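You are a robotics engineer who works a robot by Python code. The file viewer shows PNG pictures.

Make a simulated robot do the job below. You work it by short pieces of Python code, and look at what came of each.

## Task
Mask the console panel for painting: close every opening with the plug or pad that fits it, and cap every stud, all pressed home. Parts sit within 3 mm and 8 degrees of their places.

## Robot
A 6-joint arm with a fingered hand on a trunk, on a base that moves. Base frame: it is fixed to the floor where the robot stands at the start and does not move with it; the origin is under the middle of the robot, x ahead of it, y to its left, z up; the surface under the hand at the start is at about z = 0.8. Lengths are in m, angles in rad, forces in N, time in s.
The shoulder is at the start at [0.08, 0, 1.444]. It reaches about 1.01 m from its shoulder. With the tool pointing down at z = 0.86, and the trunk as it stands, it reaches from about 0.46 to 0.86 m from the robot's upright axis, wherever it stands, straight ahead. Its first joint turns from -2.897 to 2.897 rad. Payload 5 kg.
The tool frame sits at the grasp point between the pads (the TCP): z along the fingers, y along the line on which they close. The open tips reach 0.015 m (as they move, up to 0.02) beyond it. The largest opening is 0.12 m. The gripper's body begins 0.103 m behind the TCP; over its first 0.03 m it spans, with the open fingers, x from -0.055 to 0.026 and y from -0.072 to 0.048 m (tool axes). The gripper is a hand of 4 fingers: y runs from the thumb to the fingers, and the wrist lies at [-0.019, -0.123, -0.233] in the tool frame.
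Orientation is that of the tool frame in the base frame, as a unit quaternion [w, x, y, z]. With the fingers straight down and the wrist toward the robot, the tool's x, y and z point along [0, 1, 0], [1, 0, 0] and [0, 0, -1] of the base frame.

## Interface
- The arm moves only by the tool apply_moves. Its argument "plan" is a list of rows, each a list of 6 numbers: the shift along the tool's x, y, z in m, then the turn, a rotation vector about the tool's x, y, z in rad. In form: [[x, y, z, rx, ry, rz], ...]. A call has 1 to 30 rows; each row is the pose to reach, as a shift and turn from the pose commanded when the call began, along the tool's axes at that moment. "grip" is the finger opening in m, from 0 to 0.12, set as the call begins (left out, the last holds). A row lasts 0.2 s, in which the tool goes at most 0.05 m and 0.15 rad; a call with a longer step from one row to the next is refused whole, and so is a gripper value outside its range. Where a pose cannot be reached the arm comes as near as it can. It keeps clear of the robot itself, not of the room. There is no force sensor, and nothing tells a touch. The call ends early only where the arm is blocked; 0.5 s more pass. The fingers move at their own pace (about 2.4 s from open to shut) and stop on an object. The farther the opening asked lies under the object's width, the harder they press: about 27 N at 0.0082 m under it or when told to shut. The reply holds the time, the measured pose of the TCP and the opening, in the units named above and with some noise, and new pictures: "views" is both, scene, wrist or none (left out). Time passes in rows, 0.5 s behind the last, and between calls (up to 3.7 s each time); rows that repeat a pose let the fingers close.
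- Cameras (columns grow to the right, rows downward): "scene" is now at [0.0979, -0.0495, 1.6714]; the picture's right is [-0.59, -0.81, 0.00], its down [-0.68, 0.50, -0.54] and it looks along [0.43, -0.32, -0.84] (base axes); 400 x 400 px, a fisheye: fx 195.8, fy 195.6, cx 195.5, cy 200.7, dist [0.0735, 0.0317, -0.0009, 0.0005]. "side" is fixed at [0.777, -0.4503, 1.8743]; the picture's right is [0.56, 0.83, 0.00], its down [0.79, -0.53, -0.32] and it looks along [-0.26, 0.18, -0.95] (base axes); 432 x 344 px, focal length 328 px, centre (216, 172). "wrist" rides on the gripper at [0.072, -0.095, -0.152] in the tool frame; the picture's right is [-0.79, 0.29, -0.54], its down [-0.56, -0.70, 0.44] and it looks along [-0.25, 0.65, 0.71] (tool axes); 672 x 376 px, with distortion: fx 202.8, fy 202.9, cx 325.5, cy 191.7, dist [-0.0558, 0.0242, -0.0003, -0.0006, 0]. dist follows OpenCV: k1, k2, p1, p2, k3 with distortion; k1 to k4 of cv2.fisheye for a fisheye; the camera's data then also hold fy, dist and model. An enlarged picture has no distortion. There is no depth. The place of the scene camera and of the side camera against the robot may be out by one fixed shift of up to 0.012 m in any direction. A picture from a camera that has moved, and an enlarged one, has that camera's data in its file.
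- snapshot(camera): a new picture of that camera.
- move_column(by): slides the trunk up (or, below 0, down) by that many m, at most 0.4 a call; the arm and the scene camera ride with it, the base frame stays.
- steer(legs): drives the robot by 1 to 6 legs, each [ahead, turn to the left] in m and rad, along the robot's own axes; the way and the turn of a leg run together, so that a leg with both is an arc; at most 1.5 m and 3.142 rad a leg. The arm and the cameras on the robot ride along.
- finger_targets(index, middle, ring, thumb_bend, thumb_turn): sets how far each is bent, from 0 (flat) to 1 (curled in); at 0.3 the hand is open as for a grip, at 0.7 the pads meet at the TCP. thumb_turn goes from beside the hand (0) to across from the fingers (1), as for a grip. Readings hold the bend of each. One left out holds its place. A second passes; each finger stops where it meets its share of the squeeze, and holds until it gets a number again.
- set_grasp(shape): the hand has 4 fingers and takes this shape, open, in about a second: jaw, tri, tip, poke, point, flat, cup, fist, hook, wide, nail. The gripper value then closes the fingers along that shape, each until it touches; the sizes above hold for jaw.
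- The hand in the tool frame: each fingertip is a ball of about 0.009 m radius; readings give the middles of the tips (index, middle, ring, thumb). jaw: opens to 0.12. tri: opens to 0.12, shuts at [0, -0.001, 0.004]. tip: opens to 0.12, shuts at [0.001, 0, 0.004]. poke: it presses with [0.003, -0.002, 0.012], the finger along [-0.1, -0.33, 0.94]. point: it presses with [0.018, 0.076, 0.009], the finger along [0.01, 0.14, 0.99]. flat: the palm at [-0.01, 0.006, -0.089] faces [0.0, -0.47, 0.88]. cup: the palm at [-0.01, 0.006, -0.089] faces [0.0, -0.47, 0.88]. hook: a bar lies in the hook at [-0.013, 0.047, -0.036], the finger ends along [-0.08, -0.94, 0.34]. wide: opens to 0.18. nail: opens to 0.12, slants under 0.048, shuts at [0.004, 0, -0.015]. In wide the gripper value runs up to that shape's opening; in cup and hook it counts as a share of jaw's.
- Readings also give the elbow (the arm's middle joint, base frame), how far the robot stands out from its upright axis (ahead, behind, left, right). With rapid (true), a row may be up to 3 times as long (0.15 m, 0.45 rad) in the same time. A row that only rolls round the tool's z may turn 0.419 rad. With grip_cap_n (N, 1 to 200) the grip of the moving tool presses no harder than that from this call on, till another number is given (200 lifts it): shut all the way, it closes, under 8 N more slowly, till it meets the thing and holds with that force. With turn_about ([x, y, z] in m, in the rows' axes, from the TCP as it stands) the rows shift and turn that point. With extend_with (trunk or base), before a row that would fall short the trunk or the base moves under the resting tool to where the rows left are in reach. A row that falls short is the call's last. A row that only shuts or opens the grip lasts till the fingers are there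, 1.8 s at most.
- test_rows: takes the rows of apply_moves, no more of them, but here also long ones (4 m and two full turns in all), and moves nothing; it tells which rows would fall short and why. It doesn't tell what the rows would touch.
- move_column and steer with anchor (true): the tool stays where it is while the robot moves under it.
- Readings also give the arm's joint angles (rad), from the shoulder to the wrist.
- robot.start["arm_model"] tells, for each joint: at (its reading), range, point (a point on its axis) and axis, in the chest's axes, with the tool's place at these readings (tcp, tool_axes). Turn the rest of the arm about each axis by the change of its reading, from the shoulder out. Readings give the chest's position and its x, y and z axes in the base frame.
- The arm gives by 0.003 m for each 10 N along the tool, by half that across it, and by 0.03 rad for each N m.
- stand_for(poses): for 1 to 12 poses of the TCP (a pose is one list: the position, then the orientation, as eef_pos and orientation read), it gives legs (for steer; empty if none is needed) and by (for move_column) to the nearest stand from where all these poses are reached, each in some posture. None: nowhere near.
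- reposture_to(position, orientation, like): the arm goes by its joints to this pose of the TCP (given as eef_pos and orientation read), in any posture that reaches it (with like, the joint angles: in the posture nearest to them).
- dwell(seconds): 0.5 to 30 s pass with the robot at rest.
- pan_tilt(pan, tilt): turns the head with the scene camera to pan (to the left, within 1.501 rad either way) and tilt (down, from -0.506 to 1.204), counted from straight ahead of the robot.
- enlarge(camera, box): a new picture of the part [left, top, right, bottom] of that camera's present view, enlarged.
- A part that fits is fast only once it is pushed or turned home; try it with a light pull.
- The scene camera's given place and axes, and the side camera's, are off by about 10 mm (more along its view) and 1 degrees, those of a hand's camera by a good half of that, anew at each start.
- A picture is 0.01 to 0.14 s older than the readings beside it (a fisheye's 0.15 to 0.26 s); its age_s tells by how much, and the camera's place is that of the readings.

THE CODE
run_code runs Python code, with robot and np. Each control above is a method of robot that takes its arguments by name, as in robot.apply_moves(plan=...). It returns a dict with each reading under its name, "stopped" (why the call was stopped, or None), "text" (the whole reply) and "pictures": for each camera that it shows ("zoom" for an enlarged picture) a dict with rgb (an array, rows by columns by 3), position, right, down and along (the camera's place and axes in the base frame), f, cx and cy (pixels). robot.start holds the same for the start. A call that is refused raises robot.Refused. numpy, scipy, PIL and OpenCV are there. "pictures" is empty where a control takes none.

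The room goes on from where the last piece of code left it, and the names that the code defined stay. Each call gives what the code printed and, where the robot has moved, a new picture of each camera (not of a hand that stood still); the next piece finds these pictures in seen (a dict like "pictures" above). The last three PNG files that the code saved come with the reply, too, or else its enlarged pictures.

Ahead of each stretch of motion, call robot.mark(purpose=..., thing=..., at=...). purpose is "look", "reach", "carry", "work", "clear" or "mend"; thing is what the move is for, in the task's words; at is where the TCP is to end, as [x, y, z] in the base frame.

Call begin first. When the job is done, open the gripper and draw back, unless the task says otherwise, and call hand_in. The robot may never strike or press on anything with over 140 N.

Request:
begin()

```text
The code runs in /workdir/runs/start0.
clock: 0.0
eef_pos: [0.5653, -0.0987, 1.1161]
orientation: [0.0, 0.707, 0.707, -0.001]
gripper_width: 0.1194
shape: jaw
bend: [0.3, 0.3, 0.3, 0.3, 0.97]
fingertips: [[0.0079, 0.0679, 0.0041], [-0.0148, 0.0689, 0.0053], [-0.0364, 0.0694, -0.0011], [-0.0004, -0.0693, 0.0025]]
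joint angles: [0.316, 0.351, 0.0, 2.265, 0.206, -1.986, -0.171]
elbow: [0.2486, -0.0547, 1.0724]
trunk travel left (down, up): [-0.723, 0.117]
robot x, y, heading: [0.0018, -0.0015, -0.002]
stands out: [0.656, 0.296, 0.338, 0.338]
chest position: [0.0, 0.0003, 1.4442]
chest axes: [[1.0, 0.0, -0.0001], [0.0, 1.0, 0.0], [0.0001, 0.0, 1.0]]
head pan, tilt: [-0.63, 1.005]
at 0 s; pictures: scene, wrist, side
```

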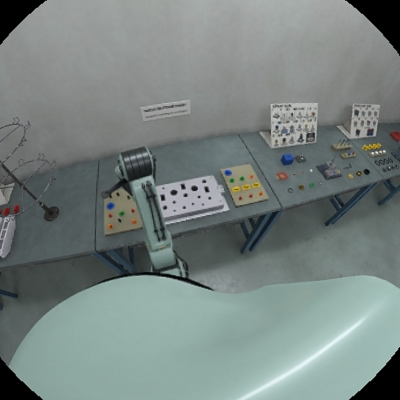

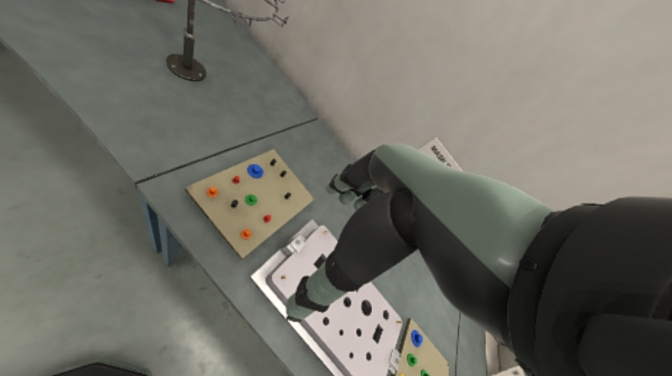

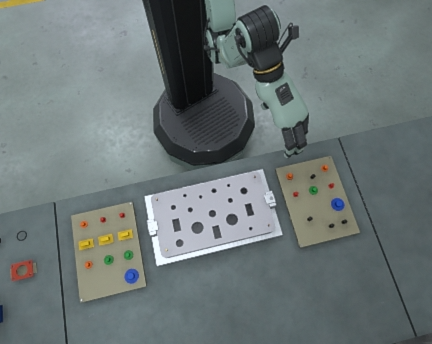

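```python
print(robot.start.keys())
for k,v in robot.start['pictures'].items():
    print(k,{a:(b if a!='rgb' else b.shape) for a,b in v.items()})
print(robot.start['arm_model'])
r=robot.enlarge(camera='side',box=[140,160,290,270]); z1=r['pictures']['zoom']; print(r['text']); print({a:(b if a!='rgb' else b.shape) for a,b in z1.items()})
r=robot.enlarge(camera='side',box=[60,195,160,310]); z2=r['pictures']['zoom']
r=robot.enlarge(camera='side',box=[265,145,370,255]); z3=r['pictures']['zoom']
```

```text
dict_keys(['stopped', 'text', 'clock', 'eef_pos', 'orientation', 'gripper_width', 'shape', 'bend', 'fingertips', 'joint angles', 'elbow', 'trunk travel left (down, up)', 'robot x, y, heading', 'stands out', 'chest position', 'chest axes', 'head pan, tilt', 'pictures', 'arm_model'])
scene {'position': array([ 0.0979, -0.0495,  1.6714]), 'right': array([-0.589 , -0.8081,  0.    ]), 'down': array([-0.6822,  0.4972, -0.5361]), 'along': array([ 0.4333, -0.3158, -0.8441]), 'f': 195.8, 'cx': 195.5, 'cy': 200.7, 'fy': 195.6, 'dist': array([ 0.0735,  0.0317, -0.0009,  0.0005]), 'model': 'fisheye', 'age_s': 0.223, 'rgb': (400, 400, 3)}
wrist {'position': array([ 0.4698, -0.0253,  1.268 ]), 'right': array([ 0.2868, -0.7907,  0.5408]), 'down': array([-0.7007, -0.5581, -0.4446]), 'along': array([ 0.6534, -0.2514, -0.7141]), 'f': 202.8, 'cx': 325.5, 'cy': 191.7, 'fy': 202.9, 'dist': array([-0.0558,  0.0242, -0.0003, -0.0006,  0.    ]), 'model': 'radial', 'age_s': 0.029, 'rgb': (376, 672, 3)}
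side {'position': array([ 0.777 , -0.4503,  1.8743]), 'right': array([0.5577, 0.83  , 0.    ]), 'down': array([ 0.7874, -0.529 , -0.3164]), 'along': array([-0.2627,  0.1765, -0.9486]), 'f': 328.1, 'cx': 216.0, 'cy': 172.0, 'age_s': 0.026, 'rgb': (344, 432, 3)}
{'at': [0.31538, 0.35081, 0.0, 2.26526, 0.20543, -1.98653, -0.17052], 'range': [[-2.86234, 2.86234], [-1.15192, 2.16421], [0.0, 0.0], [0.03491, 2.56563], [-2.86234, 2.86234], [-2.00713, 2.00713], [-3.00197, 3.00197]], 'point': [[0.0799, 0.0001, 0.1051], [0.0799, 0.0001, 0.0001], [0.1198, -0.013, -0.1146], [0.2475, -0.0546, -0.3689], [0.3312, -0.0819, -0.2942], [0.4414, -0.1179, -0.0943], [0.4835, -0.1179, -0.1502]], 'axis': [[0.0001, 0.0, -1.0], [-0.3101, -0.9507, 0.0], [0.0, 0.0, 0.0], [-0.3101, -0.9507, 0.0], [0.4768, -0.1555, 0.8651], [-0.1359, -0.9854, -0.1023], [0.6019, -0.0001, -0.7986]], 'slides': [False, False, False, False, False, False, False], 'tcp': [0.5643, -0.0984, -0.3273], 'tool_axes': [[0.0004, 1.0, 0.0001], [1.0, -0.0004, 0.0001], [0.0001, 0.0001, -1.0]]}
2.88 times; it has an f, cx and cy of its own
{'position': array([ 0.777 , -0.4503,  1.8743]), 'right': array([0.5577, 0.83  , 0.    ]), 'down': array([ 0.7874, -0.529 , -0.3164]), 'along': array([-0.2627,  0.1765, -0.9486]), 'f': 945.0, 'cx': 218.9, 'cy': 48.2, 'age_s': 0.026, 'rgb': (344, 432, 3)}
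at 0 s; pictures: 002_zoom.png, 003_zoom.png, 004_zoom.png
```

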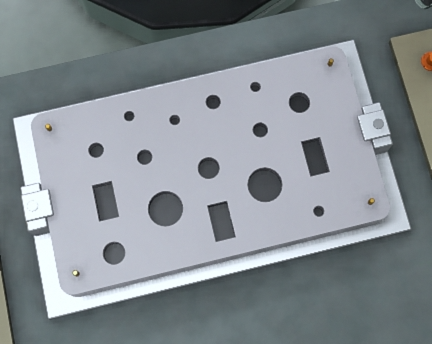

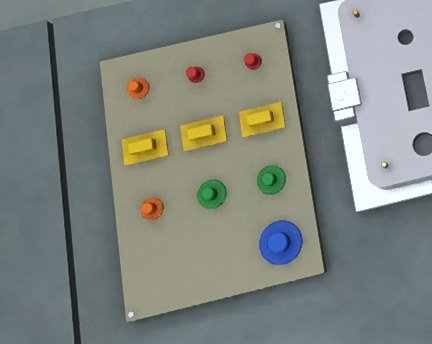

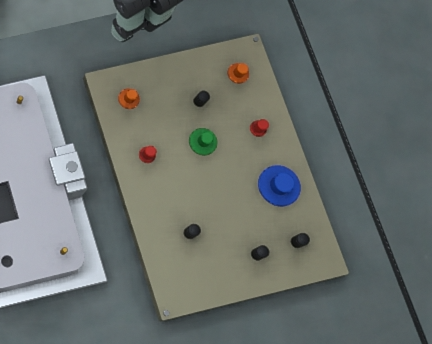

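```python
r=robot.enlarge(camera='scene',box=[130,85,200,135])
r=robot.enlarge(camera='scene',box=[150,165,235,235])
r=robot.enlarge(camera='scene',box=[210,155,280,220])
```

```text
at 0 s; pictures: 005_zoom.png, 006_zoom.png, 007_zoom.png
```

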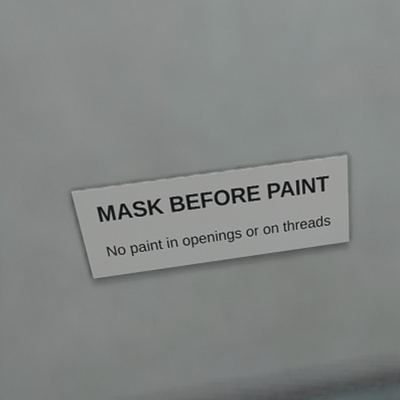

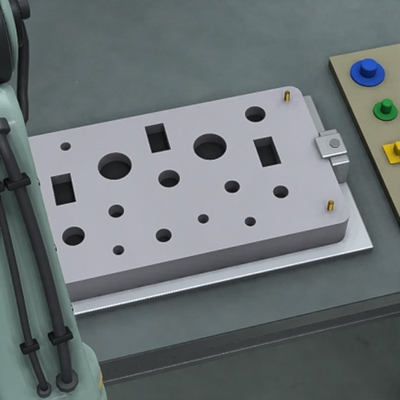

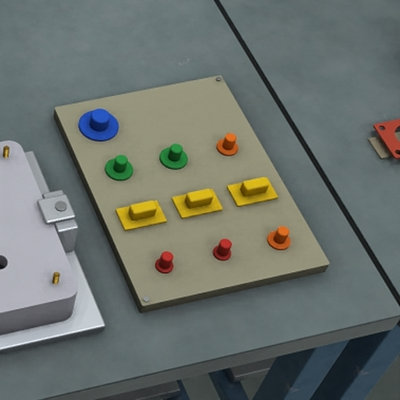

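```python
import cv2, pickle, os
from PIL import Image
from scipy.spatial.transform import Rotation as Rot
from scipy.optimize import least_squares
np.set_printoptions(precision=4,suppress=True,linewidth=160)
def meta(p): return {a:(b if a!='rgb' else b.shape) for a,b in p.items()}
r=robot.enlarge(camera='scene',box=[150,165,216,231]); print(r['text'],meta(r['pictures']['zoom']))
r=robot.enlarge(camera='wrist',box=[180,140,292,203]); print(r['text'],meta(r['pictures']['zoom']))
r=robot.enlarge(camera='side',box=[140,160,212,217]); print(r['text'],meta(r['pictures']['zoom'])); print(r.keys())
```

```text
5.93 times; it has an f, cx and cy of its own {'position': array([ 0.0979, -0.0495,  1.6714]), 'right': array([-0.589 , -0.8081,  0.    ]), 'down': array([-0.6822,  0.4972, -0.5361]), 'along': array([ 0.4333, -0.3158, -0.8441]), 'f': 1162.0, 'cx': 276.3, 'cy': 216.4, 'age_s': 0.223, 'rgb': (400, 400, 3)}
5.82 times; it has an f, cx and cy of its own {'position': array([ 0.4698, -0.0253,  1.268 ]), 'right': array([ 0.2868, -0.7907,  0.5408]), 'down': array([-0.7007, -0.5581, -0.4446]), 'along': array([ 0.6534, -0.2514, -0.7141]), 'f': 1180.8, 'cx': 867.5, 'cy': 308.8, 'age_s': 0.029, 'rgb': (378, 672, 3)}
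6.00 times; it has an f, cx and cy of its own {'position': array([ 0.777 , -0.4503,  1.8743]), 'right': array([0.5577, 0.83  , 0.    ]), 'down': array([ 0.7874, -0.529 , -0.3164]), 'along': array([-0.2627,  0.1765, -0.9486]), 'f': 1968.7, 'cx': 456.0, 'cy': 73.0, 'age_s': 0.026, 'rgb': (344, 432, 3)}
dict_keys(['stopped', 'text', '6.00 times; it has an f, cx and cy of its own', 'pictures'])
at 0 s; pictures: 008_zoom.png, 009_zoom.png, 010_zoom.png
```

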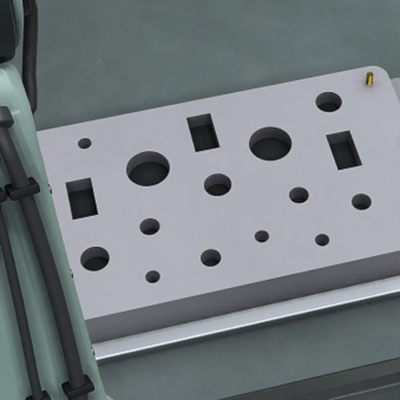

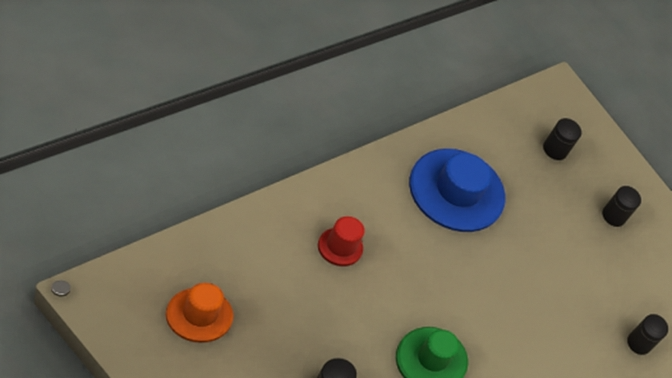

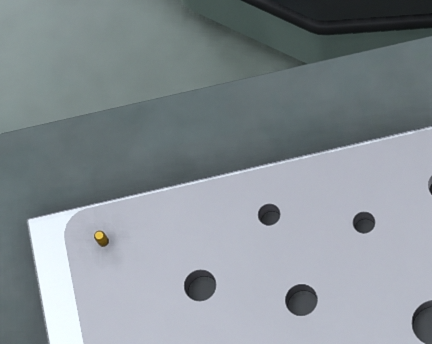

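```python
SZ={'side':(432,344),'scene':(400,400),'wrist':(672,376)}
def mosaic(cam,box,zoom=5.5):
    W,H=SZ[cam]; tw,th=W/zoom,H/zoom
    l,t,rr,b=box
    nx=max(1,int(np.ceil((rr-l-tw)/(tw*0.85)))+1); ny=max(1,int(np.ceil((b-t-th)/(th*0.85)))+1)
    xs=np.linspace(l,max(l,rr-tw),nx); ys=np.linspace(t,max(t,b-th),ny)
    tiles=[]
    for y in ys:
        for x in xs:
            bx=[int(round(x)),int(round(y)),int(min(W,round(x+tw))),int(min(H,round(y+th)))]
            tiles.append(robot.enlarge(camera=cam,box=bx)['pictures']['zoom'])
    f=float(np.median([q['f'] for q in tiles]))
    ext=np.array([[(0-q['cx'])/q['f'],(0-q['cy'])/q['f'],(q['rgb'].shape[1]-q['cx'])/q['f'],(q['rgb'].shape[0]-q['cy'])/q['f']] for q in tiles])
    cx=-ext[:,0].min()*f; cy=-ext[:,1].min()*f
    w=int(ext[:,2].max()*f+cx); h=int(ext[:,3].max()*f+cy)
    acc=np.zeros((h,w,3),np.float32); wt=np.zeros((h,w),np.float32)
    for q in tiles:
        s=f/q['f']
        # continuous coords (pixel i covers i..i+1)
        M=np.array([[s,0,cx-s*q['cx']+0.5*s-0.5],[0,s,cy-s*q['cy']+0.5*s-0.5]])
        hh,ww=q['rgb'].shape[:2]
        m=np.minimum.outer(np.minimum(np.arange(hh),np.arange(hh)[::-1]),np.minimum(np.arange(ww),np.arange(ww)[::-1])).astype(np.float32)
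        mw=cv2.warpAffine(m,M,(w,h))
        acc+=cv2.warpAffine(q['rgb'].astype(np.float32),M,(w,h),flags=cv2.INTER_CUBIC,borderMode=cv2.BORDER_REPLICATE)*mw[...,None]; wt+=mw
    img=np.clip(acc/np.maximum(wt,1e-6)[...,None],0,255).astype(np.uint8)
    out={k:np.mean([q[k] for q in tiles],axis=0) for k in ['position','right','down','along']}
    out.update(rgb=img,f=f,cx=cx,cy=cy,cam=cam)
    return out
def save(img,name):
    Image.fromarray(img if not isinstance(img,dict) else img['rgb']).save(name)
S0=mosaic('side',[60,145,370,310]); save(S0,'S0.png'); print(meta(S0))
C0=mosaic('scene',[95,155,280,245]); save(C0,'C0.png'); print(meta(C0))
W0=mosaic('wrist',[175,140,470,376]); save(W0,'W0.png'); print(meta(W0))
```

```text
{'position': array([ 0.777 , -0.4503,  1.8743]), 'right': array([0.5577, 0.83  , 0.    ]), 'down': array([ 0.7874, -0.529 , -0.3164]), 'along': array([-0.2627,  0.1765, -0.9486]), 'rgb': (900, 1693, 3), 'f': 1791.6, 'cx': np.float64(852.1), 'cy': np.float64(147.4), 'cam': 'side'}
{'position': array([ 0.0979, -0.0495,  1.6714]), 'right': array([-0.589 , -0.8081,  0.    ]), 'down': array([-0.6822,  0.4972, -0.5361]), 'along': array([ 0.4333, -0.3158, -0.8441]), 'rgb': (511, 1016, 3), 'f': 999.3, 'cx': np.float64(557.4801020939681), 'cy': np.float64(259.74096260027085), 'cam': 'scene'}
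{'position': array([ 0.4698, -0.0253,  1.268 ]), 'right': array([ 0.2868, -0.7907,  0.5408]), 'down': array([-0.7007, -0.5581, -0.4446]), 'along': array([ 0.6534, -0.2514, -0.7141]), 'rgb': (1300, 1635, 3), 'f': 1080.9, 'cx': np.float64(832.5961321287409), 'cy': np.float64(284.8202936016989), 'cam': 'wrist'}
at 0 s; pictures: S0.png, C0.png, W0.png
```

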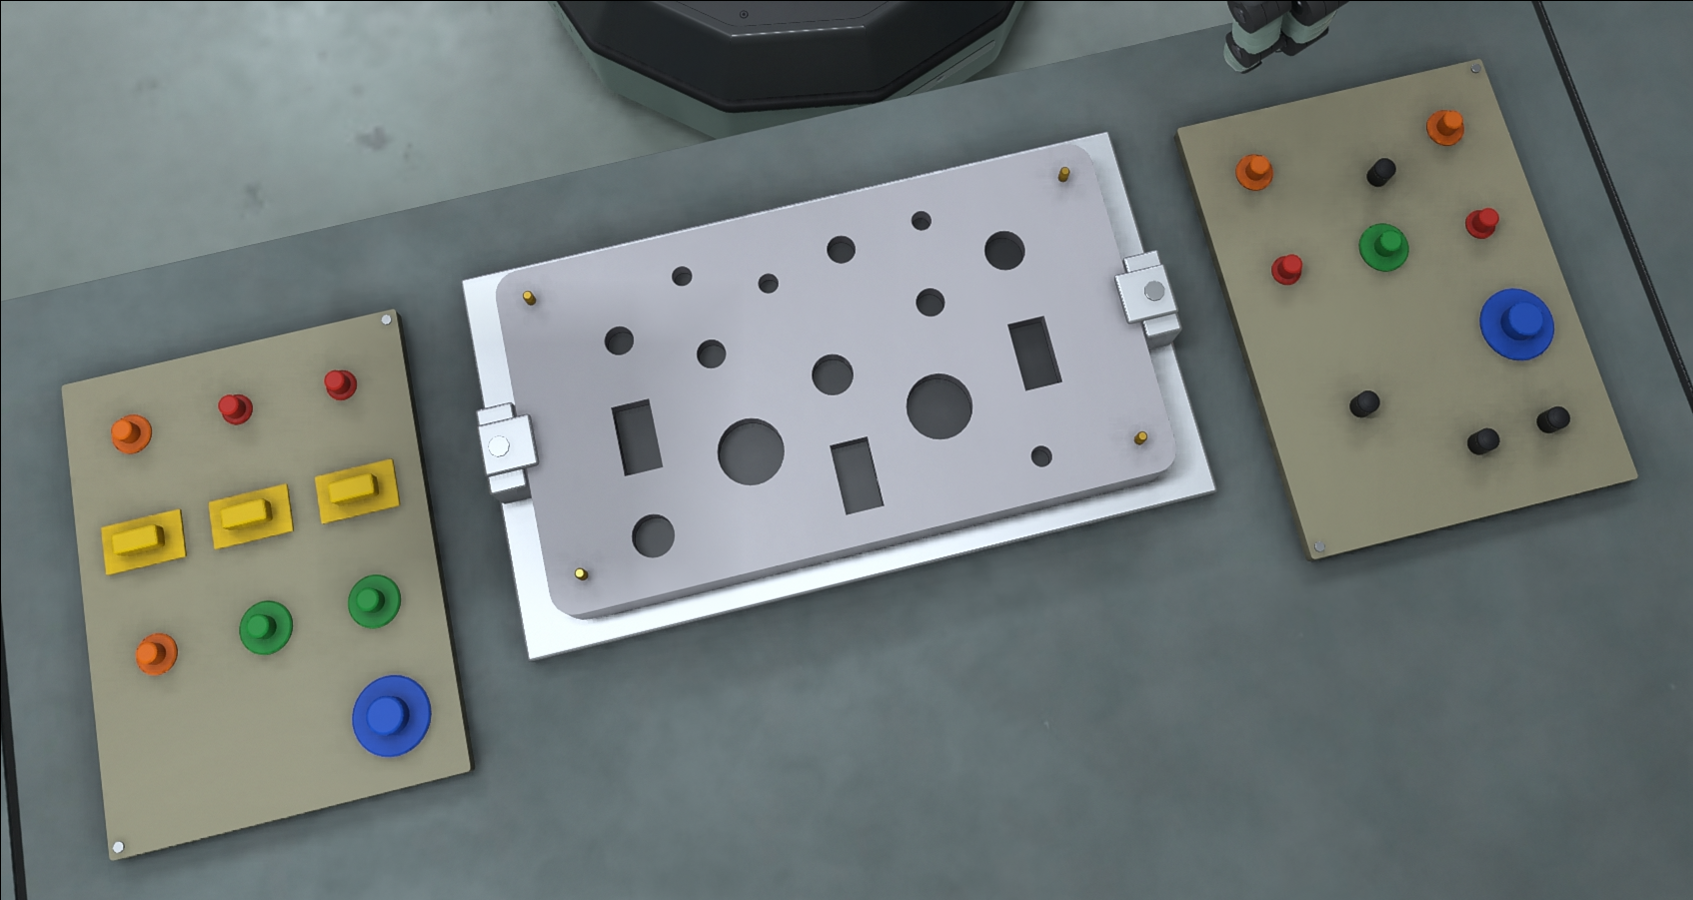

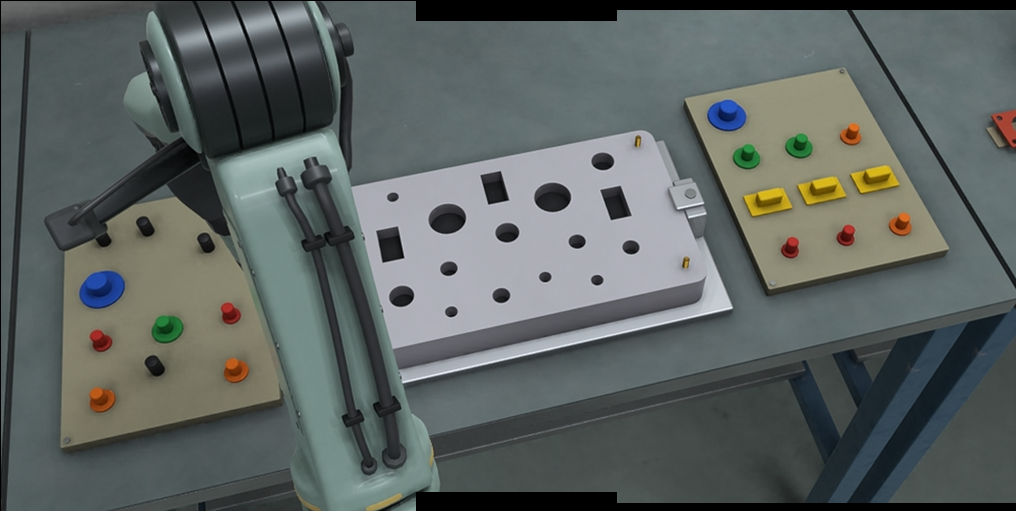

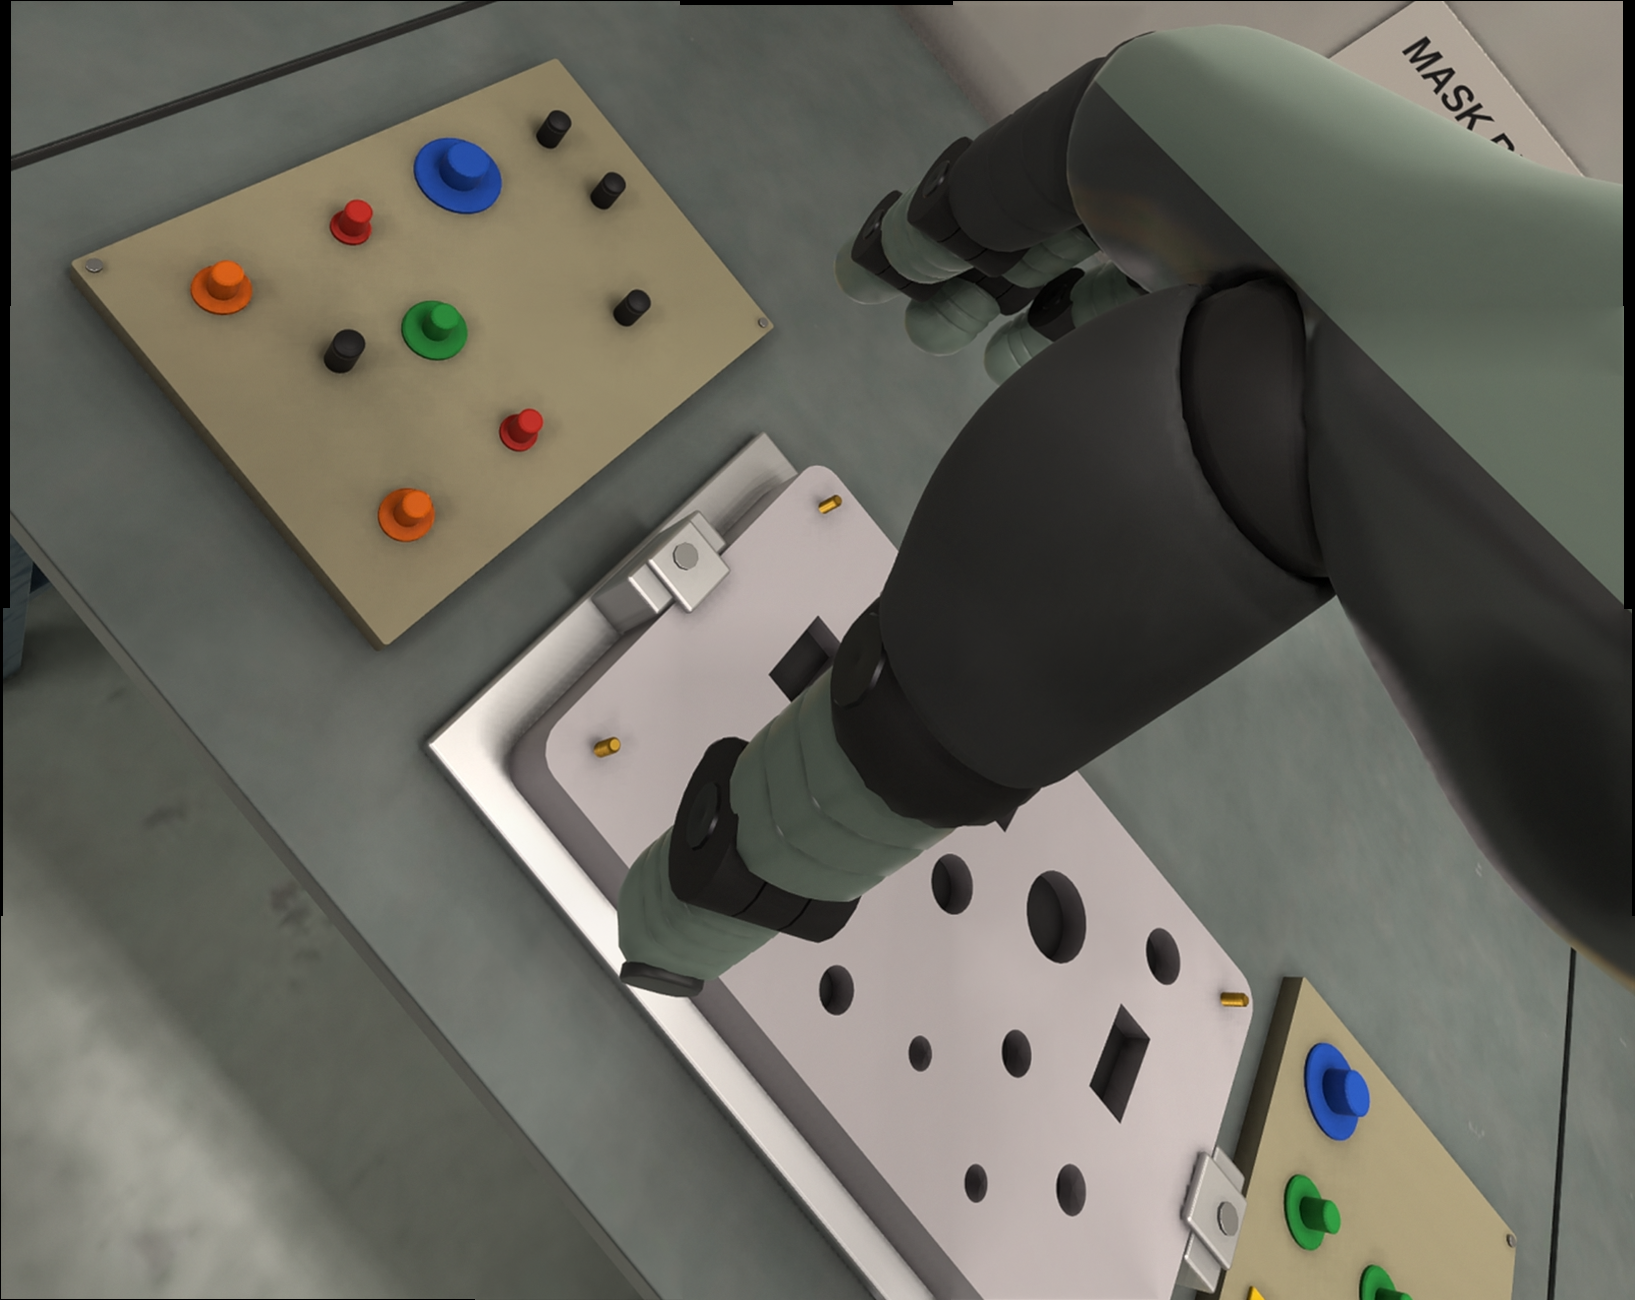

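```python
pts={
'S':dict(o1=(619,340),r1=(682,276),r2=(768,283),o2=(711,353),o3=(841,249),r3=(921,220),o4=(930,302),g1=(1004,250),g2=(832,374),g3=(653,535),b1=(751,451),b2=(939,406),r4=(1041,456),
 s1=(528,296),s2=(1065,172),s3=(1142,436),s4=(580,573),
 oA1=(1254,172),oA2=(1445,127),rA1=(1286,270),rA2=(1481,224),gA=(1383,247),bA=(1516,324),
 oA1t=(1258,166),oA2t=(1452,121),rA1t=(1292,264),rA2t=(1489,217),gAt=(1391,241),bAt=(1526,319),
 k1t=(1386,167),k2t=(1369,401),k3t=(1489,438),k4t=(1559,416),
 bB=(391,715),gB1=(374,601),gB2=(266,627),oB1=(156,653),oB2=(131,434),rB1=(340,385),rB2=(235,409),
 bBt=(385,716),gB1t=(368,599),gB2t=(259,626),oB1t=(149,653),oB2t=(123,431),rB1t=(335,380),rB2t=(229,406),y1t=(351,487),y2t=(244,513),y3t=(136,539),
 scA1=(1475,68),scA2=(1319,546),scB1=(386,319),scB2=(118,846),cl1=(1154,291),cl2=(498,446)),
'C':dict(o1=(631,247),r1=(597,280),r2=(545,277),o2=(577,241),o3=(501,295),r3=(451,311),o4=(449,268),g1=(401,296),g2=(507,232),g3=(602,161),b1=(552,197),b2=(447,219),r4=(393,197),
 s1=(686,259),s4=(638,137),oA1=(235,371),oA2=(102,400),rA1=(230,316),rA2=(100,343),gA=(167,329),bA=(102,289),
 k1t=(152,361),k2t=(204,238),k3t=(143,222),
 bB=(726,115),gB1=(746,157),gB2=(798,146),oB1=(850,136),oB2=(900,226),rB1=(790,250),rB2=(846,238),
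 bBt=(728,106),gB1t=(748,149),gB2t=(801,138),oB1t=(853,127),oB2t=(904,217),rB1t=(793,241),rB2t=(849,230),y1t=(769,193),y2t=(823,182),y3t=(877,172),
 scA1=(67,440),scB1=(770,283),scB2=(842,71),cl2=(690,193)),
'W':dict(o1=(1071,1189),r1=(976,1182),r2=(920,1053),o2=(1016,1053),o3=(836,989),g2=(952,884),b1=(1056,916),g3=(1163,956),s2=(614,745),s3=(836,501),s4=(1244,1000),
 oA1=(406,514),oA2=(221,288),rA1=(519,431),rA2=(351,225),gA=(434,330),bA=(457,175),
 oA1t=(416,504),oA2t=(228,273),rA1t=(530,421),rA2t=(359,212),gAt=(444,317),bAt=(468,160),
 k1t=(349,342),k2t=(638,300),k3t=(614,182),k4t=(560,121),bB=(1331,1091),gB1=(1305,1212),bBt=(1357,1095),gB1t=(1331,1217),scA1=(94,265),scA2=(763,322),scB2=(1511,1240),cl1=(686,556),cl2=(1228,1218))}
def ray(p,uv):
    d=p['along']+p['right']*(uv[0]-p['cx'])/p['f']+p['down']*(uv[1]-p['cy'])/p['f']
    return d/np.linalg.norm(d)
def proj(p,X):
    d=np.asarray(X)-p['position']; z=d@p['along']
    return np.stack([p['cx']+p['f']*(d@p['right'])/z,p['cy']+p['f']*(d@p['down'])/z],-1)
def tri(obs):
    A=np.zeros((3,3));b=np.zeros(3)
    for p,uv in obs:
        d=ray(p,uv); M=np.eye(3)-np.outer(d,d); A+=M; b+=M@p['position']
    return np.linalg.solve(A,b)
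def onz(p,uv,z):
    d=ray(p,uv); return p['position']+d*(z-p['position'][2])/d[2]
cams={'S':S0,'C':C0,'W':W0}
names=list(pts['S'].keys())
X0={n:tri([(cams[c],pts[c][n]) for c in cams if n in pts[c]]) for n in names}
def adj(p,d):
    R=Rot.from_rotvec(d[3:6]).as_matrix(); q=dict(p)
    q['position']=p['position']+d[:3]
    A=np.stack([p['right'],p['down'],p['along']],1); U,_,Vt=np.linalg.svd(A); A=R@U@Vt
    q['right'],q['down'],q['along']=A.T
    return q
panel=[n for n in names if len(n)==2 and n[0] in 'orgb' and n[1].isdigit()]
def res(x):
    cs={c:adj(cams[c],x[6*i:6*i+6]) for i,c in enumerate(cams)}
    P=x[18:].reshape(-1,3); out=[]
    for c in cams:
        idx=[i for i,n in enumerate(names) if n in pts[c]]
        out.append((proj(cs[c],P[idx])-np.array([pts[c][names[i]] for i in idx])-0.5).ravel()/0.7)
    out.append(x[:18]/np.array([.01]*3+[.012]*3+[.01]*3+[.012]*3+[.004]*3+[.007]*3))
    z=P[[names.index(n) for n in panel],2]; out.append((z-z.mean())/0.0002)
    z=P[[names.index(n) for n in ['scA1','scA2','scB1','scB2']],2]; out.append((z-z.mean())/0.0002)
    return np.concatenate(out)
x0=np.concatenate([np.zeros(18),np.array([X0[n] for n in names]).ravel()])
sol=least_squares(res,x0,loss='soft_l1',x_scale=0.01)
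print(sol.x[:18].reshape(3,6), np.sqrt(np.mean(sol.fun**2)))
X1=dict(zip(names,sol.x[18:].reshape(-1,3)))
for n in names: print(n,X1[n],X0[n])
```

```text
[[ 0.0189 -0.0173 -0.0084  0.0043  0.     -0.0108]
 [ 0.0014 -0.0034 -0.0083 -0.0137 -0.0229  0.0139]
 [-0.0018  0.0021  0.0024 -0.0135 -0.0054 -0.0015]] 0.5526743949826397
o1 [ 0.5308 -0.4479  0.8234] [ 0.5147 -0.4388  0.8183]
r1 [ 0.5189 -0.396   0.8234] [ 0.5029 -0.3866  0.8199]
r2 [ 0.5516 -0.3558  0.8234] [ 0.5354 -0.3457  0.822 ]
o2 [ 0.5682 -0.4072  0.8234] [ 0.5519 -0.3972  0.8205]
o3 [ 0.559  -0.3078  0.8234] [ 0.5426 -0.2975  0.8244]
r3 [ 0.5715 -0.2577  0.8234] [ 0.5474 -0.2471  0.823 ]
o4 [ 0.616  -0.2827  0.8234] [ 0.5919 -0.2721  0.8209]
g1 [ 0.6151 -0.2271  0.8234] [ 0.5909 -0.2163  0.8228]
g2 [ 0.6188 -0.3553  0.8234] [ 0.6019 -0.3444  0.8232]
g3 [ 0.638  -0.4922  0.8234] [ 0.6217 -0.4823  0.8172]
b1 [ 0.6295 -0.4195  0.8233] [ 0.6128 -0.4089  0.8199]
b2 [ 0.6699 -0.3142  0.8233] [ 0.646  -0.3034  0.8174]
r4 [ 0.7272 -0.2824  0.8234] [ 0.7033 -0.2716  0.8183]
s1 [ 0.4809 -0.4782  0.8354] [ 0.4564 -0.4695  0.8272]
s2 [ 0.5983 -0.1714  0.8361] [ 0.5844 -0.1615  0.8608]
s3 [ 0.7517 -0.23    0.8358] [ 0.733  -0.217   0.8531]
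s4 [ 0.6342 -0.537   0.8365] [ 0.6182 -0.528   0.8284]
oA1 [ 0.6568 -0.0577  0.7859] [ 0.637  -0.0501  0.7993]
oA2 [0.7023 0.0616 0.7866] [0.6802 0.0651 0.8047]
rA1 [ 0.7185 -0.0813  0.7863] [ 0.6969 -0.0728  0.7986]
rA2 [0.7645 0.0383 0.7865] [0.7406 0.0431 0.8033]
gA [ 0.7411 -0.0217  0.7854] [ 0.7183 -0.0154  0.8008]
bA [0.8255 0.0146 0.7851] [0.8    0.0197 0.8012]
oA1t [ 0.6572 -0.0581  0.7996] [ 0.6392 -0.054   0.8328]
oA2t [0.7031 0.0613 0.8004] [0.6813 0.0573 0.8394]
rA1t [ 0.7184 -0.0815  0.801 ] [ 0.6983 -0.0751  0.8298]
rA2t [0.7639 0.0376 0.8014] [0.7403 0.0373 0.8349]
gAt [ 0.7414 -0.0218  0.8003] [ 0.7195 -0.0186  0.8318]
bAt [0.8259 0.0142 0.8007] [0.8008 0.0165 0.8298]
k1t [0.703  0.0047 0.8045] [0.681  0.0099 0.8207]
k2t [ 0.8106 -0.0976  0.803 ] [ 0.7866 -0.0893  0.8146]
k3t [ 0.868  -0.0534  0.8036] [ 0.8421 -0.0462  0.816 ]
k4t [ 0.8816 -0.0107  0.8043] [ 0.8556 -0.006   0.8295]
bB [ 0.6329 -0.6716  0.7856] [ 0.6178 -0.666   0.7713]
gB1 [ 0.5717 -0.6481  0.786 ] [ 0.5562 -0.6426  0.7726]
gB2 [ 0.5493 -0.7069  0.7873] [ 0.5252 -0.7047  0.7656]
oB1 [ 0.526  -0.7665  0.7867] [ 0.5015 -0.7667  0.7627]
oB2 [ 0.4033 -0.7203  0.7852] [ 0.3766 -0.7185  0.7657]
rB1 [ 0.4486 -0.6018  0.7855] [ 0.4231 -0.596   0.7705]
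rB2 [ 0.4254 -0.6614  0.7855] [ 0.3994 -0.6575  0.7682]
bBt [ 0.6332 -0.6719  0.8018] [ 0.618  -0.6663  0.7872]
gB1t [ 0.5717 -0.6479  0.8017] [ 0.5561 -0.6422  0.7881]
gB2t [ 0.5495 -0.7071  0.8007] [ 0.5253 -0.705   0.7796]
oB1t [ 0.5272 -0.766   0.8012] [ 0.5025 -0.7663  0.7779]
oB2t [ 0.4044 -0.72    0.8004] [ 0.3777 -0.7183  0.7817]
rB1t [ 0.4493 -0.6009  0.8019] [ 0.4237 -0.5954  0.7876]
rB2t [ 0.4264 -0.6612  0.7992] [ 0.4003 -0.6573  0.7826]
y1t [ 0.5107 -0.6241  0.8023] [ 0.486  -0.6188  0.786 ]
y2t [ 0.4882 -0.6833  0.8014] [ 0.4632 -0.6799  0.7828]
y3t [ 0.4651 -0.743   0.7992] [ 0.4395 -0.7419  0.7783]
scA1 [0.6824 0.1043 0.7856] [0.6608 0.1065 0.8045]
scA2 [ 0.8609 -0.1714  0.7856] [ 0.8388 -0.1599  0.8045]
scB1 [ 0.4288 -0.558   0.7856] [ 0.4038 -0.5505  0.7725]
scB2 [ 0.6074 -0.8329  0.7856] [ 0.5925 -0.8335  0.7645]
cl1 [ 0.6869 -0.1701  0.8295] [ 0.6692 -0.1596  0.8524]
cl2 [ 0.5458 -0.5385  0.8298] [ 0.53   -0.5304  0.8214]
at 0 s; pictures: none, as the robot has not moved
```

```python
csol={c:adj(cams[c],sol.x[6*i:6*i+6]) for i,c in enumerate(cams)}
ang=np.arctan2(*(X1['s3']-X1['s2']+X1['s4']-X1['s1'])[[1,0]]); print(np.degrees(ang))
U=np.array([np.cos(ang),np.sin(ang),0]);V=np.array([-np.sin(ang),np.cos(ang),0])
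def uv(p): return np.array([p@U,p@V,p[2]])
for px in [(0,300),(1230,30)]: print('edge',uv(onz(csol['S'],px,0.77)))
for n in names: print(n,uv(X1[n]),end='; ')
am=robot.start['arm_model']
def fk(q):
    T=np.eye(4); pts_=[]
    for i in range(7):
        p=np.array(am['point'][i]); pts_.append(T[:3,:3]@p+T[:3,3])
        if i==2: continue
        a=np.array(am['axis'][i]); a=a/np.linalg.norm(a)
        R=Rot.from_rotvec(a*(q[i]-am['at'][i])).as_matrix(); M=np.eye(4); M[:3,:3]=R; M[:3,3]=p-R@p; T=T@M
    return T[:3,:3]@np.array(am['tcp'])+T[:3,3], T[:3,:3]@np.array(am['tool_axes']).T, pts_
rng=np.array(am['range']); J=[0,1,3,4,5,6]
def Rdown(yaw):
    return Rot.from_euler('z',yaw).as_matrix()@np.array([[0,1,0],[1,0,0],[0,0,-1.]])
def ik(p,R,q0=None):
    q0=np.array([0,-0.2,0,1.2,0,-0.6,0]) if q0 is None else np.array(q0)
    def f(x):
        q=np.zeros(7); q[J]=x; pp,RR,_=fk(q)
        return np.concatenate([pp-p,0.3*Rot.from_matrix(RR@R.T).as_rotvec()])
    s=least_squares(f,np.clip(q0[J],rng[J,0]+1e-3,rng[J,1]-1e-3),bounds=(rng[J,0],rng[J,1]))
    q=np.zeros(7); q[J]=s.x; return q,np.linalg.norm(s.fun)
print()
for su,h in [(0.05,1.35),(0.10,1.444),(0.10,1.35),(0.15,1.444)]:
    print('stand',su,h)
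    for n,yaw in [('k4t',0.3),('oA2t',0.3),('oB1t',-0.3),('bBt',-0.3),('oB2t',-0.3),('r1',0),('r4',0),('y3t',-0.0),('g2',0),('g2',1.57),('g2',-1.57),('y3t',-1.57)]:
        w=uv(X1[n]); p=np.array([w[0]-su,w[1]+0.11,w[2]+0.0-h])
        q,e=ik(p,Rdown(yaw)); print('  ',n,yaw,q,round(e,4),'elbow z',round(fk(q)[2][3][2]+h,3))
```

```text
-20.943295798670338
edge [ 0.5265 -0.6045  0.77  ]
edge [0.5318 0.1999 0.77  ]
o1 [ 0.6558 -0.2286  0.8234]; r1 [ 0.6261 -0.1844  0.8234]; r2 [ 0.6424 -0.1352  0.8234]; o2 [ 0.6762 -0.1772  0.8234]; o3 [ 0.6321 -0.0877  0.8234]; r3 [ 0.6258 -0.0364  0.8234]; o4 [ 0.6764 -0.0439  0.8234]; g1 [0.6556 0.0077 0.8234]; g2 [ 0.7049 -0.1106  0.8234]; g3 [ 0.7718 -0.2316  0.8234]; b1 [ 0.7378 -0.1668  0.8233]; b2 [ 0.7379 -0.054   0.8233]; r4 [ 0.7801 -0.0038  0.8234]; s1 [ 0.62   -0.2748  0.8354]; s2 [0.6201 0.0538 0.8361]; s3 [0.7842 0.0539 0.8358]; s4 [ 0.7842 -0.2749  0.8365]; oA1 [0.6341 0.1809 0.7859]; oA2 [0.6339 0.3086 0.7866]; rA1 [0.7001 0.1809 0.7863]; rA2 [0.7003 0.309  0.7865]; gA [0.6999 0.2446 0.7854]; bA [0.7657 0.3087 0.7851]; oA1t [0.6345 0.1806 0.7996]; oA2t [0.6347 0.3085 0.8004]; rA1t [0.7001 0.1807 0.801 ]; rA2t [0.7    0.3082 0.8014]; gAt [0.7002 0.2447 0.8003]; bAt [0.7663 0.3085 0.8007]; k1t [0.6549 0.2556 0.8045]; k2t [0.792  0.1986 0.803 ]; k3t [0.8297 0.2603 0.8036]; k4t [0.8271 0.3051 0.8043]; bB [ 0.8312 -0.401   0.7856]; gB1 [ 0.7656 -0.4009  0.786 ]; gB2 [ 0.7657 -0.4639  0.7873]; oB1 [ 0.7653 -0.5279  0.7867]; oB2 [ 0.6341 -0.5286  0.7852]; rB1 [ 0.634  -0.4017  0.7855]; rB2 [ 0.6337 -0.4656  0.7855]; bBt [ 0.8315 -0.4012  0.8018]; gB1t [ 0.7655 -0.4007  0.8017]; gB2t [ 0.766  -0.464   0.8007]; oB1t [ 0.7662 -0.5269  0.8012]; oB2t [ 0.635  -0.5279  0.8004]; rB1t [ 0.6344 -0.4006  0.8019]; rB2t [ 0.6345 -0.4651  0.7992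]; y1t [ 0.7    -0.4003  0.8023]; y2t [ 0.7002 -0.4637  0.8014]; y3t [ 0.6999 -0.5276  0.7992]; scA1 [0.6    0.3413 0.7856]; scA2 [0.8653 0.1477 0.7856]; scB1 [ 0.6    -0.3679  0.7856]; scB2 [ 0.865  -0.5607  0.7856]; cl1 [0.7023 0.0867 0.8295]; cl2 [ 0.7022 -0.3078  0.8298]; 
stand 0.05 1.35
   k4t 0.3 [-0.5512  1.0472  0.      0.2082 -0.2541 -0.6347  0.4083] 0.0038 elbow z 1.18
   oA2t 0.3 [-0.7463  0.4051  0.      1.4027 -0.2797 -1.2238  0.4625] 0.0 elbow z 0.991
   oB1t -0.3 [ 0.6614  0.7733  0.      0.7594  0.2675 -0.9362 -0.4541] 0.0 elbow z 1.086
   bBt -0.3 [ 0.4418  0.7284  0.      0.8463  0.1059 -0.9367 -0.1763] 0.0 elbow z 1.072
   oB2t -0.3 [ 0.8088  0.4525  0.      1.3271  0.3182 -1.2147 -0.5333] 0.0 elbow z 1.001
   r1 0 [ 0.2466  0.0556  0.      1.9578  0.1501 -1.3846 -0.2263] 0.0 elbow z 0.946
   r4 0 [-0.1628  0.4115  0.      1.4605 -0.1034 -1.2344  0.1648] 0.0 elbow z 0.992
   y3t -0.0 [ 0.7742  0.6734  0.      0.9412  0.4758 -1.165  -0.8636] 0.0 elbow z 1.056
   g2 0 [ 0.0446  0.2139  0.      1.7544  0.0278 -1.3232 -0.0423] 0.0 elbow z 0.96
   g2 1.57 [ 0.205   0.6119  0.      1.1228  0.6546 -1.8243 -1.6343] 0.0 elbow z 1.039
   g2 -1.57 [-0.2166  0.5012  0.      1.3138 -0.6687 -1.8947  1.5923] 0.0 elbow z 1.012
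   y3t -1.57 [ 0.4917  0.6699  0.      0.9475 -0.579  -1.3212  1.1393] 0.0 elbow z 1.055
stand 0.1 1.444
   k4t 0.3 [-0.5913  0.9092  0.      0.2082 -0.3608 -0.5057  0.5534] 0.0109 elbow z 1.225
   oA2t 0.3 [-0.8143  0.306   0.      1.278  -0.3519 -1.0318  0.6103] 0.0 elbow z 1.068
   oB1t -0.3 [ 0.7116  0.7038  0.      0.6077  0.3648 -0.741  -0.61  ] 0.0 elbow z 1.159
   bBt -0.3 [ 0.4777  0.6204  0.      0.7652  0.1562 -0.7537 -0.2567] 0.0 elbow z 1.135
   oB2t -0.3 [ 0.8785  0.3632  0.      1.1925  0.3943 -1.0288 -0.692 ] 0.0 elbow z 1.077
   r1 0 [ 0.2828 -0.1063  0.      1.8525  0.1872 -1.1268 -0.3091] 0.0 elbow z 1.035
   r4 0 [-0.1795  0.2626  0.      1.408  -0.125  -1.0362  0.208 ] 0.0 elbow z 1.061
   y3t -0.0 [ 0.8335  0.6045  0.      0.7864  0.5583 -0.9993 -1.047 ] 0.0 elbow z 1.131
   g2 0 [ 0.0501  0.0549  0.      1.678   0.0342 -1.0881 -0.0557] 0.0 elbow z 1.04
   g2 1.57 [ 0.2232  0.4699  0.      1.0903  0.6331 -1.6955 -1.7556] 0.0 elbow z 1.099
   g2 -1.57 [-0.2373  0.3568  0.      1.2692 -0.6375 -1.7569  1.7277] 0.0 elbow z 1.076
   y3t -1.57 [ 0.5324  0.5642  0.      0.8578 -0.608  -1.1365  1.2193] 0.0 elbow z 1.121
stand 0.1 1.35
   k4t 0.3 [-0.5919  0.7499  0.      0.8131 -0.2145 -0.949   0.3619] 0.0 elbow z 1.079
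   oA2t 0.3 [-0.8143  0.3148  0.      1.5409 -0.3131 -1.2888  0.5138] 0.0 elbow z 0.975
   oB1t -0.3 [ 0.7116  0.625   0.      1.0348  0.2778 -1.072  -0.471 ] 0.0 elbow z 1.043
   bBt -0.3 [ 0.4777  0.5725  0.      1.1288  0.1219 -1.0664 -0.2015] 0.0 elbow z 1.029
   oB2t -0.3 [ 0.8784  0.3654  0.      1.4647  0.3501 -1.2848 -0.5833] 0.0 elbow z 0.984
   r1 0 [ 0.2828 -0.0592  0.      2.0862  0.1713 -1.4031 -0.2568] 0.0 elbow z 0.941
   r4 0 [-0.1795  0.2908  0.      1.645  -0.1116 -1.2995  0.1741] 0.0 elbow z 0.971
   y3t -0.0 [ 0.8334  0.5589  0.      1.1451  0.4851 -1.2715 -0.8754] 0.0 elbow z 1.025
   g2 0 [ 0.0501  0.0971  0.      1.9074  0.0309 -1.3596 -0.0464] 0.0 elbow z 0.949
   g2 1.57 [ 0.2232  0.4734  0.      1.3603  0.6729 -1.9133 -1.5852] 0.0 elbow z 1.005
   g2 -1.57 [-0.2373  0.3755  0.      1.517  -0.687  -1.9675  1.5569] 0.0 elbow z 0.986
   y3t -1.57 [ 0.5324  0.5295  0.      1.1953 -0.5548 -1.3901  1.0453] 0.0 elbow z 1.018
stand 0.15 1.444
   k4t 0.3 [-0.6381  0.6604  0.      0.6992 -0.2926 -0.7634  0.4883] 0.0 elbow z 1.146
   oA2t 0.3 [-0.8922  0.2174  0.      1.4037 -0.3874 -1.0946  0.6781] 0.0 elbow z 1.055
   oB1t -0.3 [ 0.7685  0.5387  0.      0.9085  0.358  -0.8877 -0.6159] 0.0 elbow z 1.115
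   bBt -0.3 [ 0.5195  0.4578  0.      1.0463  0.1713 -0.8773 -0.2863] 0.0 elbow z 1.096
   oB2t -0.3 [ 0.9571  0.2778  0.      1.3192  0.4257 -1.0981 -0.7557] 0.0 elbow z 1.063
   r1 0 [ 0.3311 -0.2237  0.      1.9601  0.2185 -1.1268 -0.3629] 0.0 elbow z 1.039
   r4 0 [-0.2     0.1373  0.      1.5767 -0.1357 -1.0819  0.2247] 0.0 elbow z 1.046
   y3t -0.0 [ 0.8998  0.4829  0.      0.9974  0.5543 -1.1099 -1.0569] 0.0 elbow z 1.102
   g2 0 [ 0.0572 -0.0672  0.      1.813   0.0387 -1.1012 -0.0631] 0.0 elbow z 1.035
   g2 1.57 [ 0.2449  0.3283  0.      1.3124  0.6388 -1.7732 -1.7249] 0.0 elbow z 1.071
   g2 -1.57 [-0.2623  0.2273  0.      1.4572 -0.643  -1.8186  1.7124] 0.0 elbow z 1.056
   y3t -1.57 [ 0.5796  0.4185  0.      1.1021 -0.5723 -1.1923  1.1171] 0.0 elbow z 1.088
at 0 s; pictures: none, as the robot has not moved
```

```python
rect={'p1':[(611,407),(649,400),(663,467),(625,476)],'p2':[(830,445),(867,437),(884,506),(846,515)],'p3':[(1008,324),(1044,316),(1062,381),(1026,390)]}
for n,c in rect.items():
    P=np.array([onz(csol['S'],q,0.8234) for q in c]); X1[n]=P.mean(0); print(n,uv(X1[n]),[uv(p)[:2] for p in P])
def stand_after(legs,x=0,y=0,h=0):
    for d,t in legs:
        ch=d*np.sinc(t/2/np.pi); x+=ch*np.cos(h+t/2); y+=ch*np.sin(h+t/2); h+=t
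    return x,y,h
def evalstand(x,y,h,H=1.444):
    Rb=Rot.from_euler('z',h).as_matrix(); print('stand uv',uv(np.array([x,y,0])),'shoulder',uv(np.array([x+.08*np.cos(h),y+.08*np.sin(h),0])))
    for n,yaw,dz in [('k4t',0,0),('oA2t',0,0),('oB1t',0,0),('oB2t',0,0),('r1',0,0.07),('r3',0,0.07),('y3t',0,0),('p1',1.571,.06),('p2',1.571,.06),('p3',1.571,.06),('p1',-1.571,.06),('p2',-1.571,.06),('p3',-1.571,.06)]:
        p=Rb.T@(X1[n]+[0,0,dz]-np.array([x,y,H])); q,e=ik(p,Rdown(yaw+ang-h)); print('  ',n,yaw,q,round(e,4))
evalstand(*stand_after([[0.18,-0.7]]))
evalstand(*stand_after([[0.04,-1.1],[0.14,0.6]]))
```

```text
p1 [ 0.7143 -0.2298  0.8234] [array([ 0.6933, -0.2411]), array([ 0.6945, -0.2187]), array([ 0.7347, -0.2186]), array([ 0.7346, -0.241 ])]
p2 [ 0.7657 -0.1107  0.8234] [array([ 0.7449, -0.1217]), array([ 0.7455, -0.0996]), array([ 0.7863, -0.0996]), array([ 0.7862, -0.122 ])]
p3 [0.7202 0.0088 0.8234] [array([ 0.6998, -0.0022]), array([0.7001, 0.0199]), array([0.7403, 0.0197]), array([ 0.7405, -0.0023])]
stand uv [0.1763 0.0027 0.    ] shoulder [ 0.2519 -0.0235  0.    ]
   k4t 0 [-0.9338  0.4457  0.      1.0733 -0.4141 -1.0034  0.7316] 0.0
   oA2t 0 [-1.2115  0.0636  0.      1.6005 -0.5078 -1.2569  0.9354] 0.0
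   oB1t 0 [ 0.5893  0.9098  0.      0.2083  0.711  -0.7988 -1.3436] 0.017
   oB2t 0 [ 0.7753  0.5799  0.      0.834   0.625  -1.1711 -1.288 ] 0.0
   r1 0 [ 0.2881 -0.1445  0.      2.0972  0.3633 -1.4142 -0.5797] 0.0
   r3 0 [-0.2059 -0.2879  0.      2.2191  0.0806 -1.2905 -0.1251] 0.0
   y3t 0 [ 0.6807  0.7409  0.      0.5293  0.6527 -1.0008 -1.3011] 0.0
   p1 1.571 [ 0.2641  0.5402  0.      1.1419  0.5828 -2.0071 -2.003 ] 0.0033
   p2 1.571 [ 0.0408  0.5067  0.      1.2051  0.6352 -1.908  -1.7901] 0.0
   p3 1.571 [-0.1507  0.3013  0.      1.5284  0.6721 -1.887  -1.5571] 0.0
   p1 -1.571 [-0.1482  0.19    0.      1.6845 -0.6393 -1.7039  1.241 ] 0.0
   p2 -1.571 [-0.4065  0.2999  0.      1.5302 -0.6678 -1.8202  1.4688] 0.0
   p3 -1.571 [-0.6673  0.2485  0.      1.604  -0.6736 -1.9945  1.6625] 0.0
stand uv [ 0.1625 -0.065   0.    ] shoulder [ 0.2417 -0.0757  0.    ]
   k4t 0 [-0.7976  0.583   0.      0.84   -0.4749 -0.9439  0.8508] 0.0
   oA2t 0 [-1.0678  0.1832  0.      1.4498 -0.533  -1.258   1.0028] 0.0
   oB1t 0 [ 0.7301  0.7517  0.      0.5144  0.6176 -0.912  -1.1625] 0.0
   oB2t 0 [ 0.9157  0.435   0.      1.0795  0.5896 -1.2199 -1.1741] 0.0
   r1 0 [ 0.3213 -0.1899  0.      2.1385  0.2743 -1.3617 -0.4314] 0.0
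   r3 0 [-0.21   -0.2649  0.      2.2012 -0.0471 -1.2924  0.0734] 0.0
   y3t 0 [ 0.8181  0.5557  0.      0.873   0.5846 -1.0947 -1.1375] 0.0
   p1 1.571 [ 0.3783  0.4821  0.      1.246   0.615  -2.0009 -1.8986] 0.0
   p2 1.571 [ 0.1483  0.4858  0.      1.24    0.6482 -1.8644 -1.7041] 0.0
   p3 1.571 [-0.0575  0.3095  0.      1.5163  0.6677 -1.8198 -1.4754] 0.0
   p1 -1.571 [-0.0656  0.1983  0.      1.6733 -0.659  -1.7694  1.3333] 0.0
   p2 -1.571 [-0.3069  0.3414  0.      1.4684 -0.6679 -1.8647  1.5612] 0.0
   p3 -1.571 [-0.5571  0.3157  0.      1.498  -0.6549 -2.0071  1.7632] 0.0048
at 0 s; pictures: none, as the robot has not moved
```

```python
robot.mark(purpose='reach',thing='console panel and its plugs',at=[0.45,-0.60,1.116])
r=robot.steer(legs=[[0,-0.8],[0.18,0]]); print(r['text'])
r=robot.pan_tilt(pan=0.43,tilt=1.1); print(r['text'])
```

```text
clock: 4.7
eef_pos: [0.4455, -0.6005, 1.1153]
orientation: [0.001, 0.927, 0.375, 0.0]
gripper_width: 0.1195
shape: jaw
bend: [0.3, 0.3, 0.3, 0.3, 0.97]
fingertips: [[0.0079, 0.0679, 0.0041], [-0.0148, 0.0689, 0.0053], [-0.0364, 0.0694, -0.0011], [-0.0004, -0.0693, 0.0025]]
joint angles: [0.314, 0.351, 0.0, 2.265, 0.204, -1.986, -0.171]
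elbow: [0.2608, -0.3422, 1.0748]
trunk travel left (down, up): [-0.723, 0.117]
robot x, y, heading: [0.1263, -0.1283, -0.796]
stands out: [0.656, 0.296, 0.338, 0.338]
chest position: [0.1238, -0.1259, 1.4445]
chest axes: [[0.696, -0.7181, 0.0009], [0.7181, 0.696, 0.0], [-0.0006, 0.0006, 1.0]]
head pan, tilt: [-0.63, 1.005]
clock: 6.4
eef_pos: [0.4457, -0.6009, 1.117]
orientation: [0.001, 0.927, 0.375, 0.0]
gripper_width: 0.1195
shape: jaw
bend: [0.3, 0.3, 0.3, 0.3, 0.97]
fingertips: [[0.0079, 0.0679, 0.0041], [-0.0148, 0.0689, 0.0053], [-0.0364, 0.0694, -0.0011], [-0.0004, -0.0693, 0.0025]]
joint angles: [0.314, 0.351, 0.0, 2.265, 0.204, -1.986, -0.171]
elbow: [0.2608, -0.3422, 1.0748]
trunk travel left (down, up): [-0.723, 0.117]
robot x, y, heading: [0.1263, -0.1283, -0.796]
stands out: [0.656, 0.296, 0.338, 0.338]
chest position: [0.123, -0.1281, 1.444]
chest axes: [[0.696, -0.7181, 0.0], [0.7181, 0.696, 0.0], [0.0, 0.0, 1.0]]
head pan, tilt: [0.428, 1.101]
at 6 s; pictures: scene, wrist, side
```

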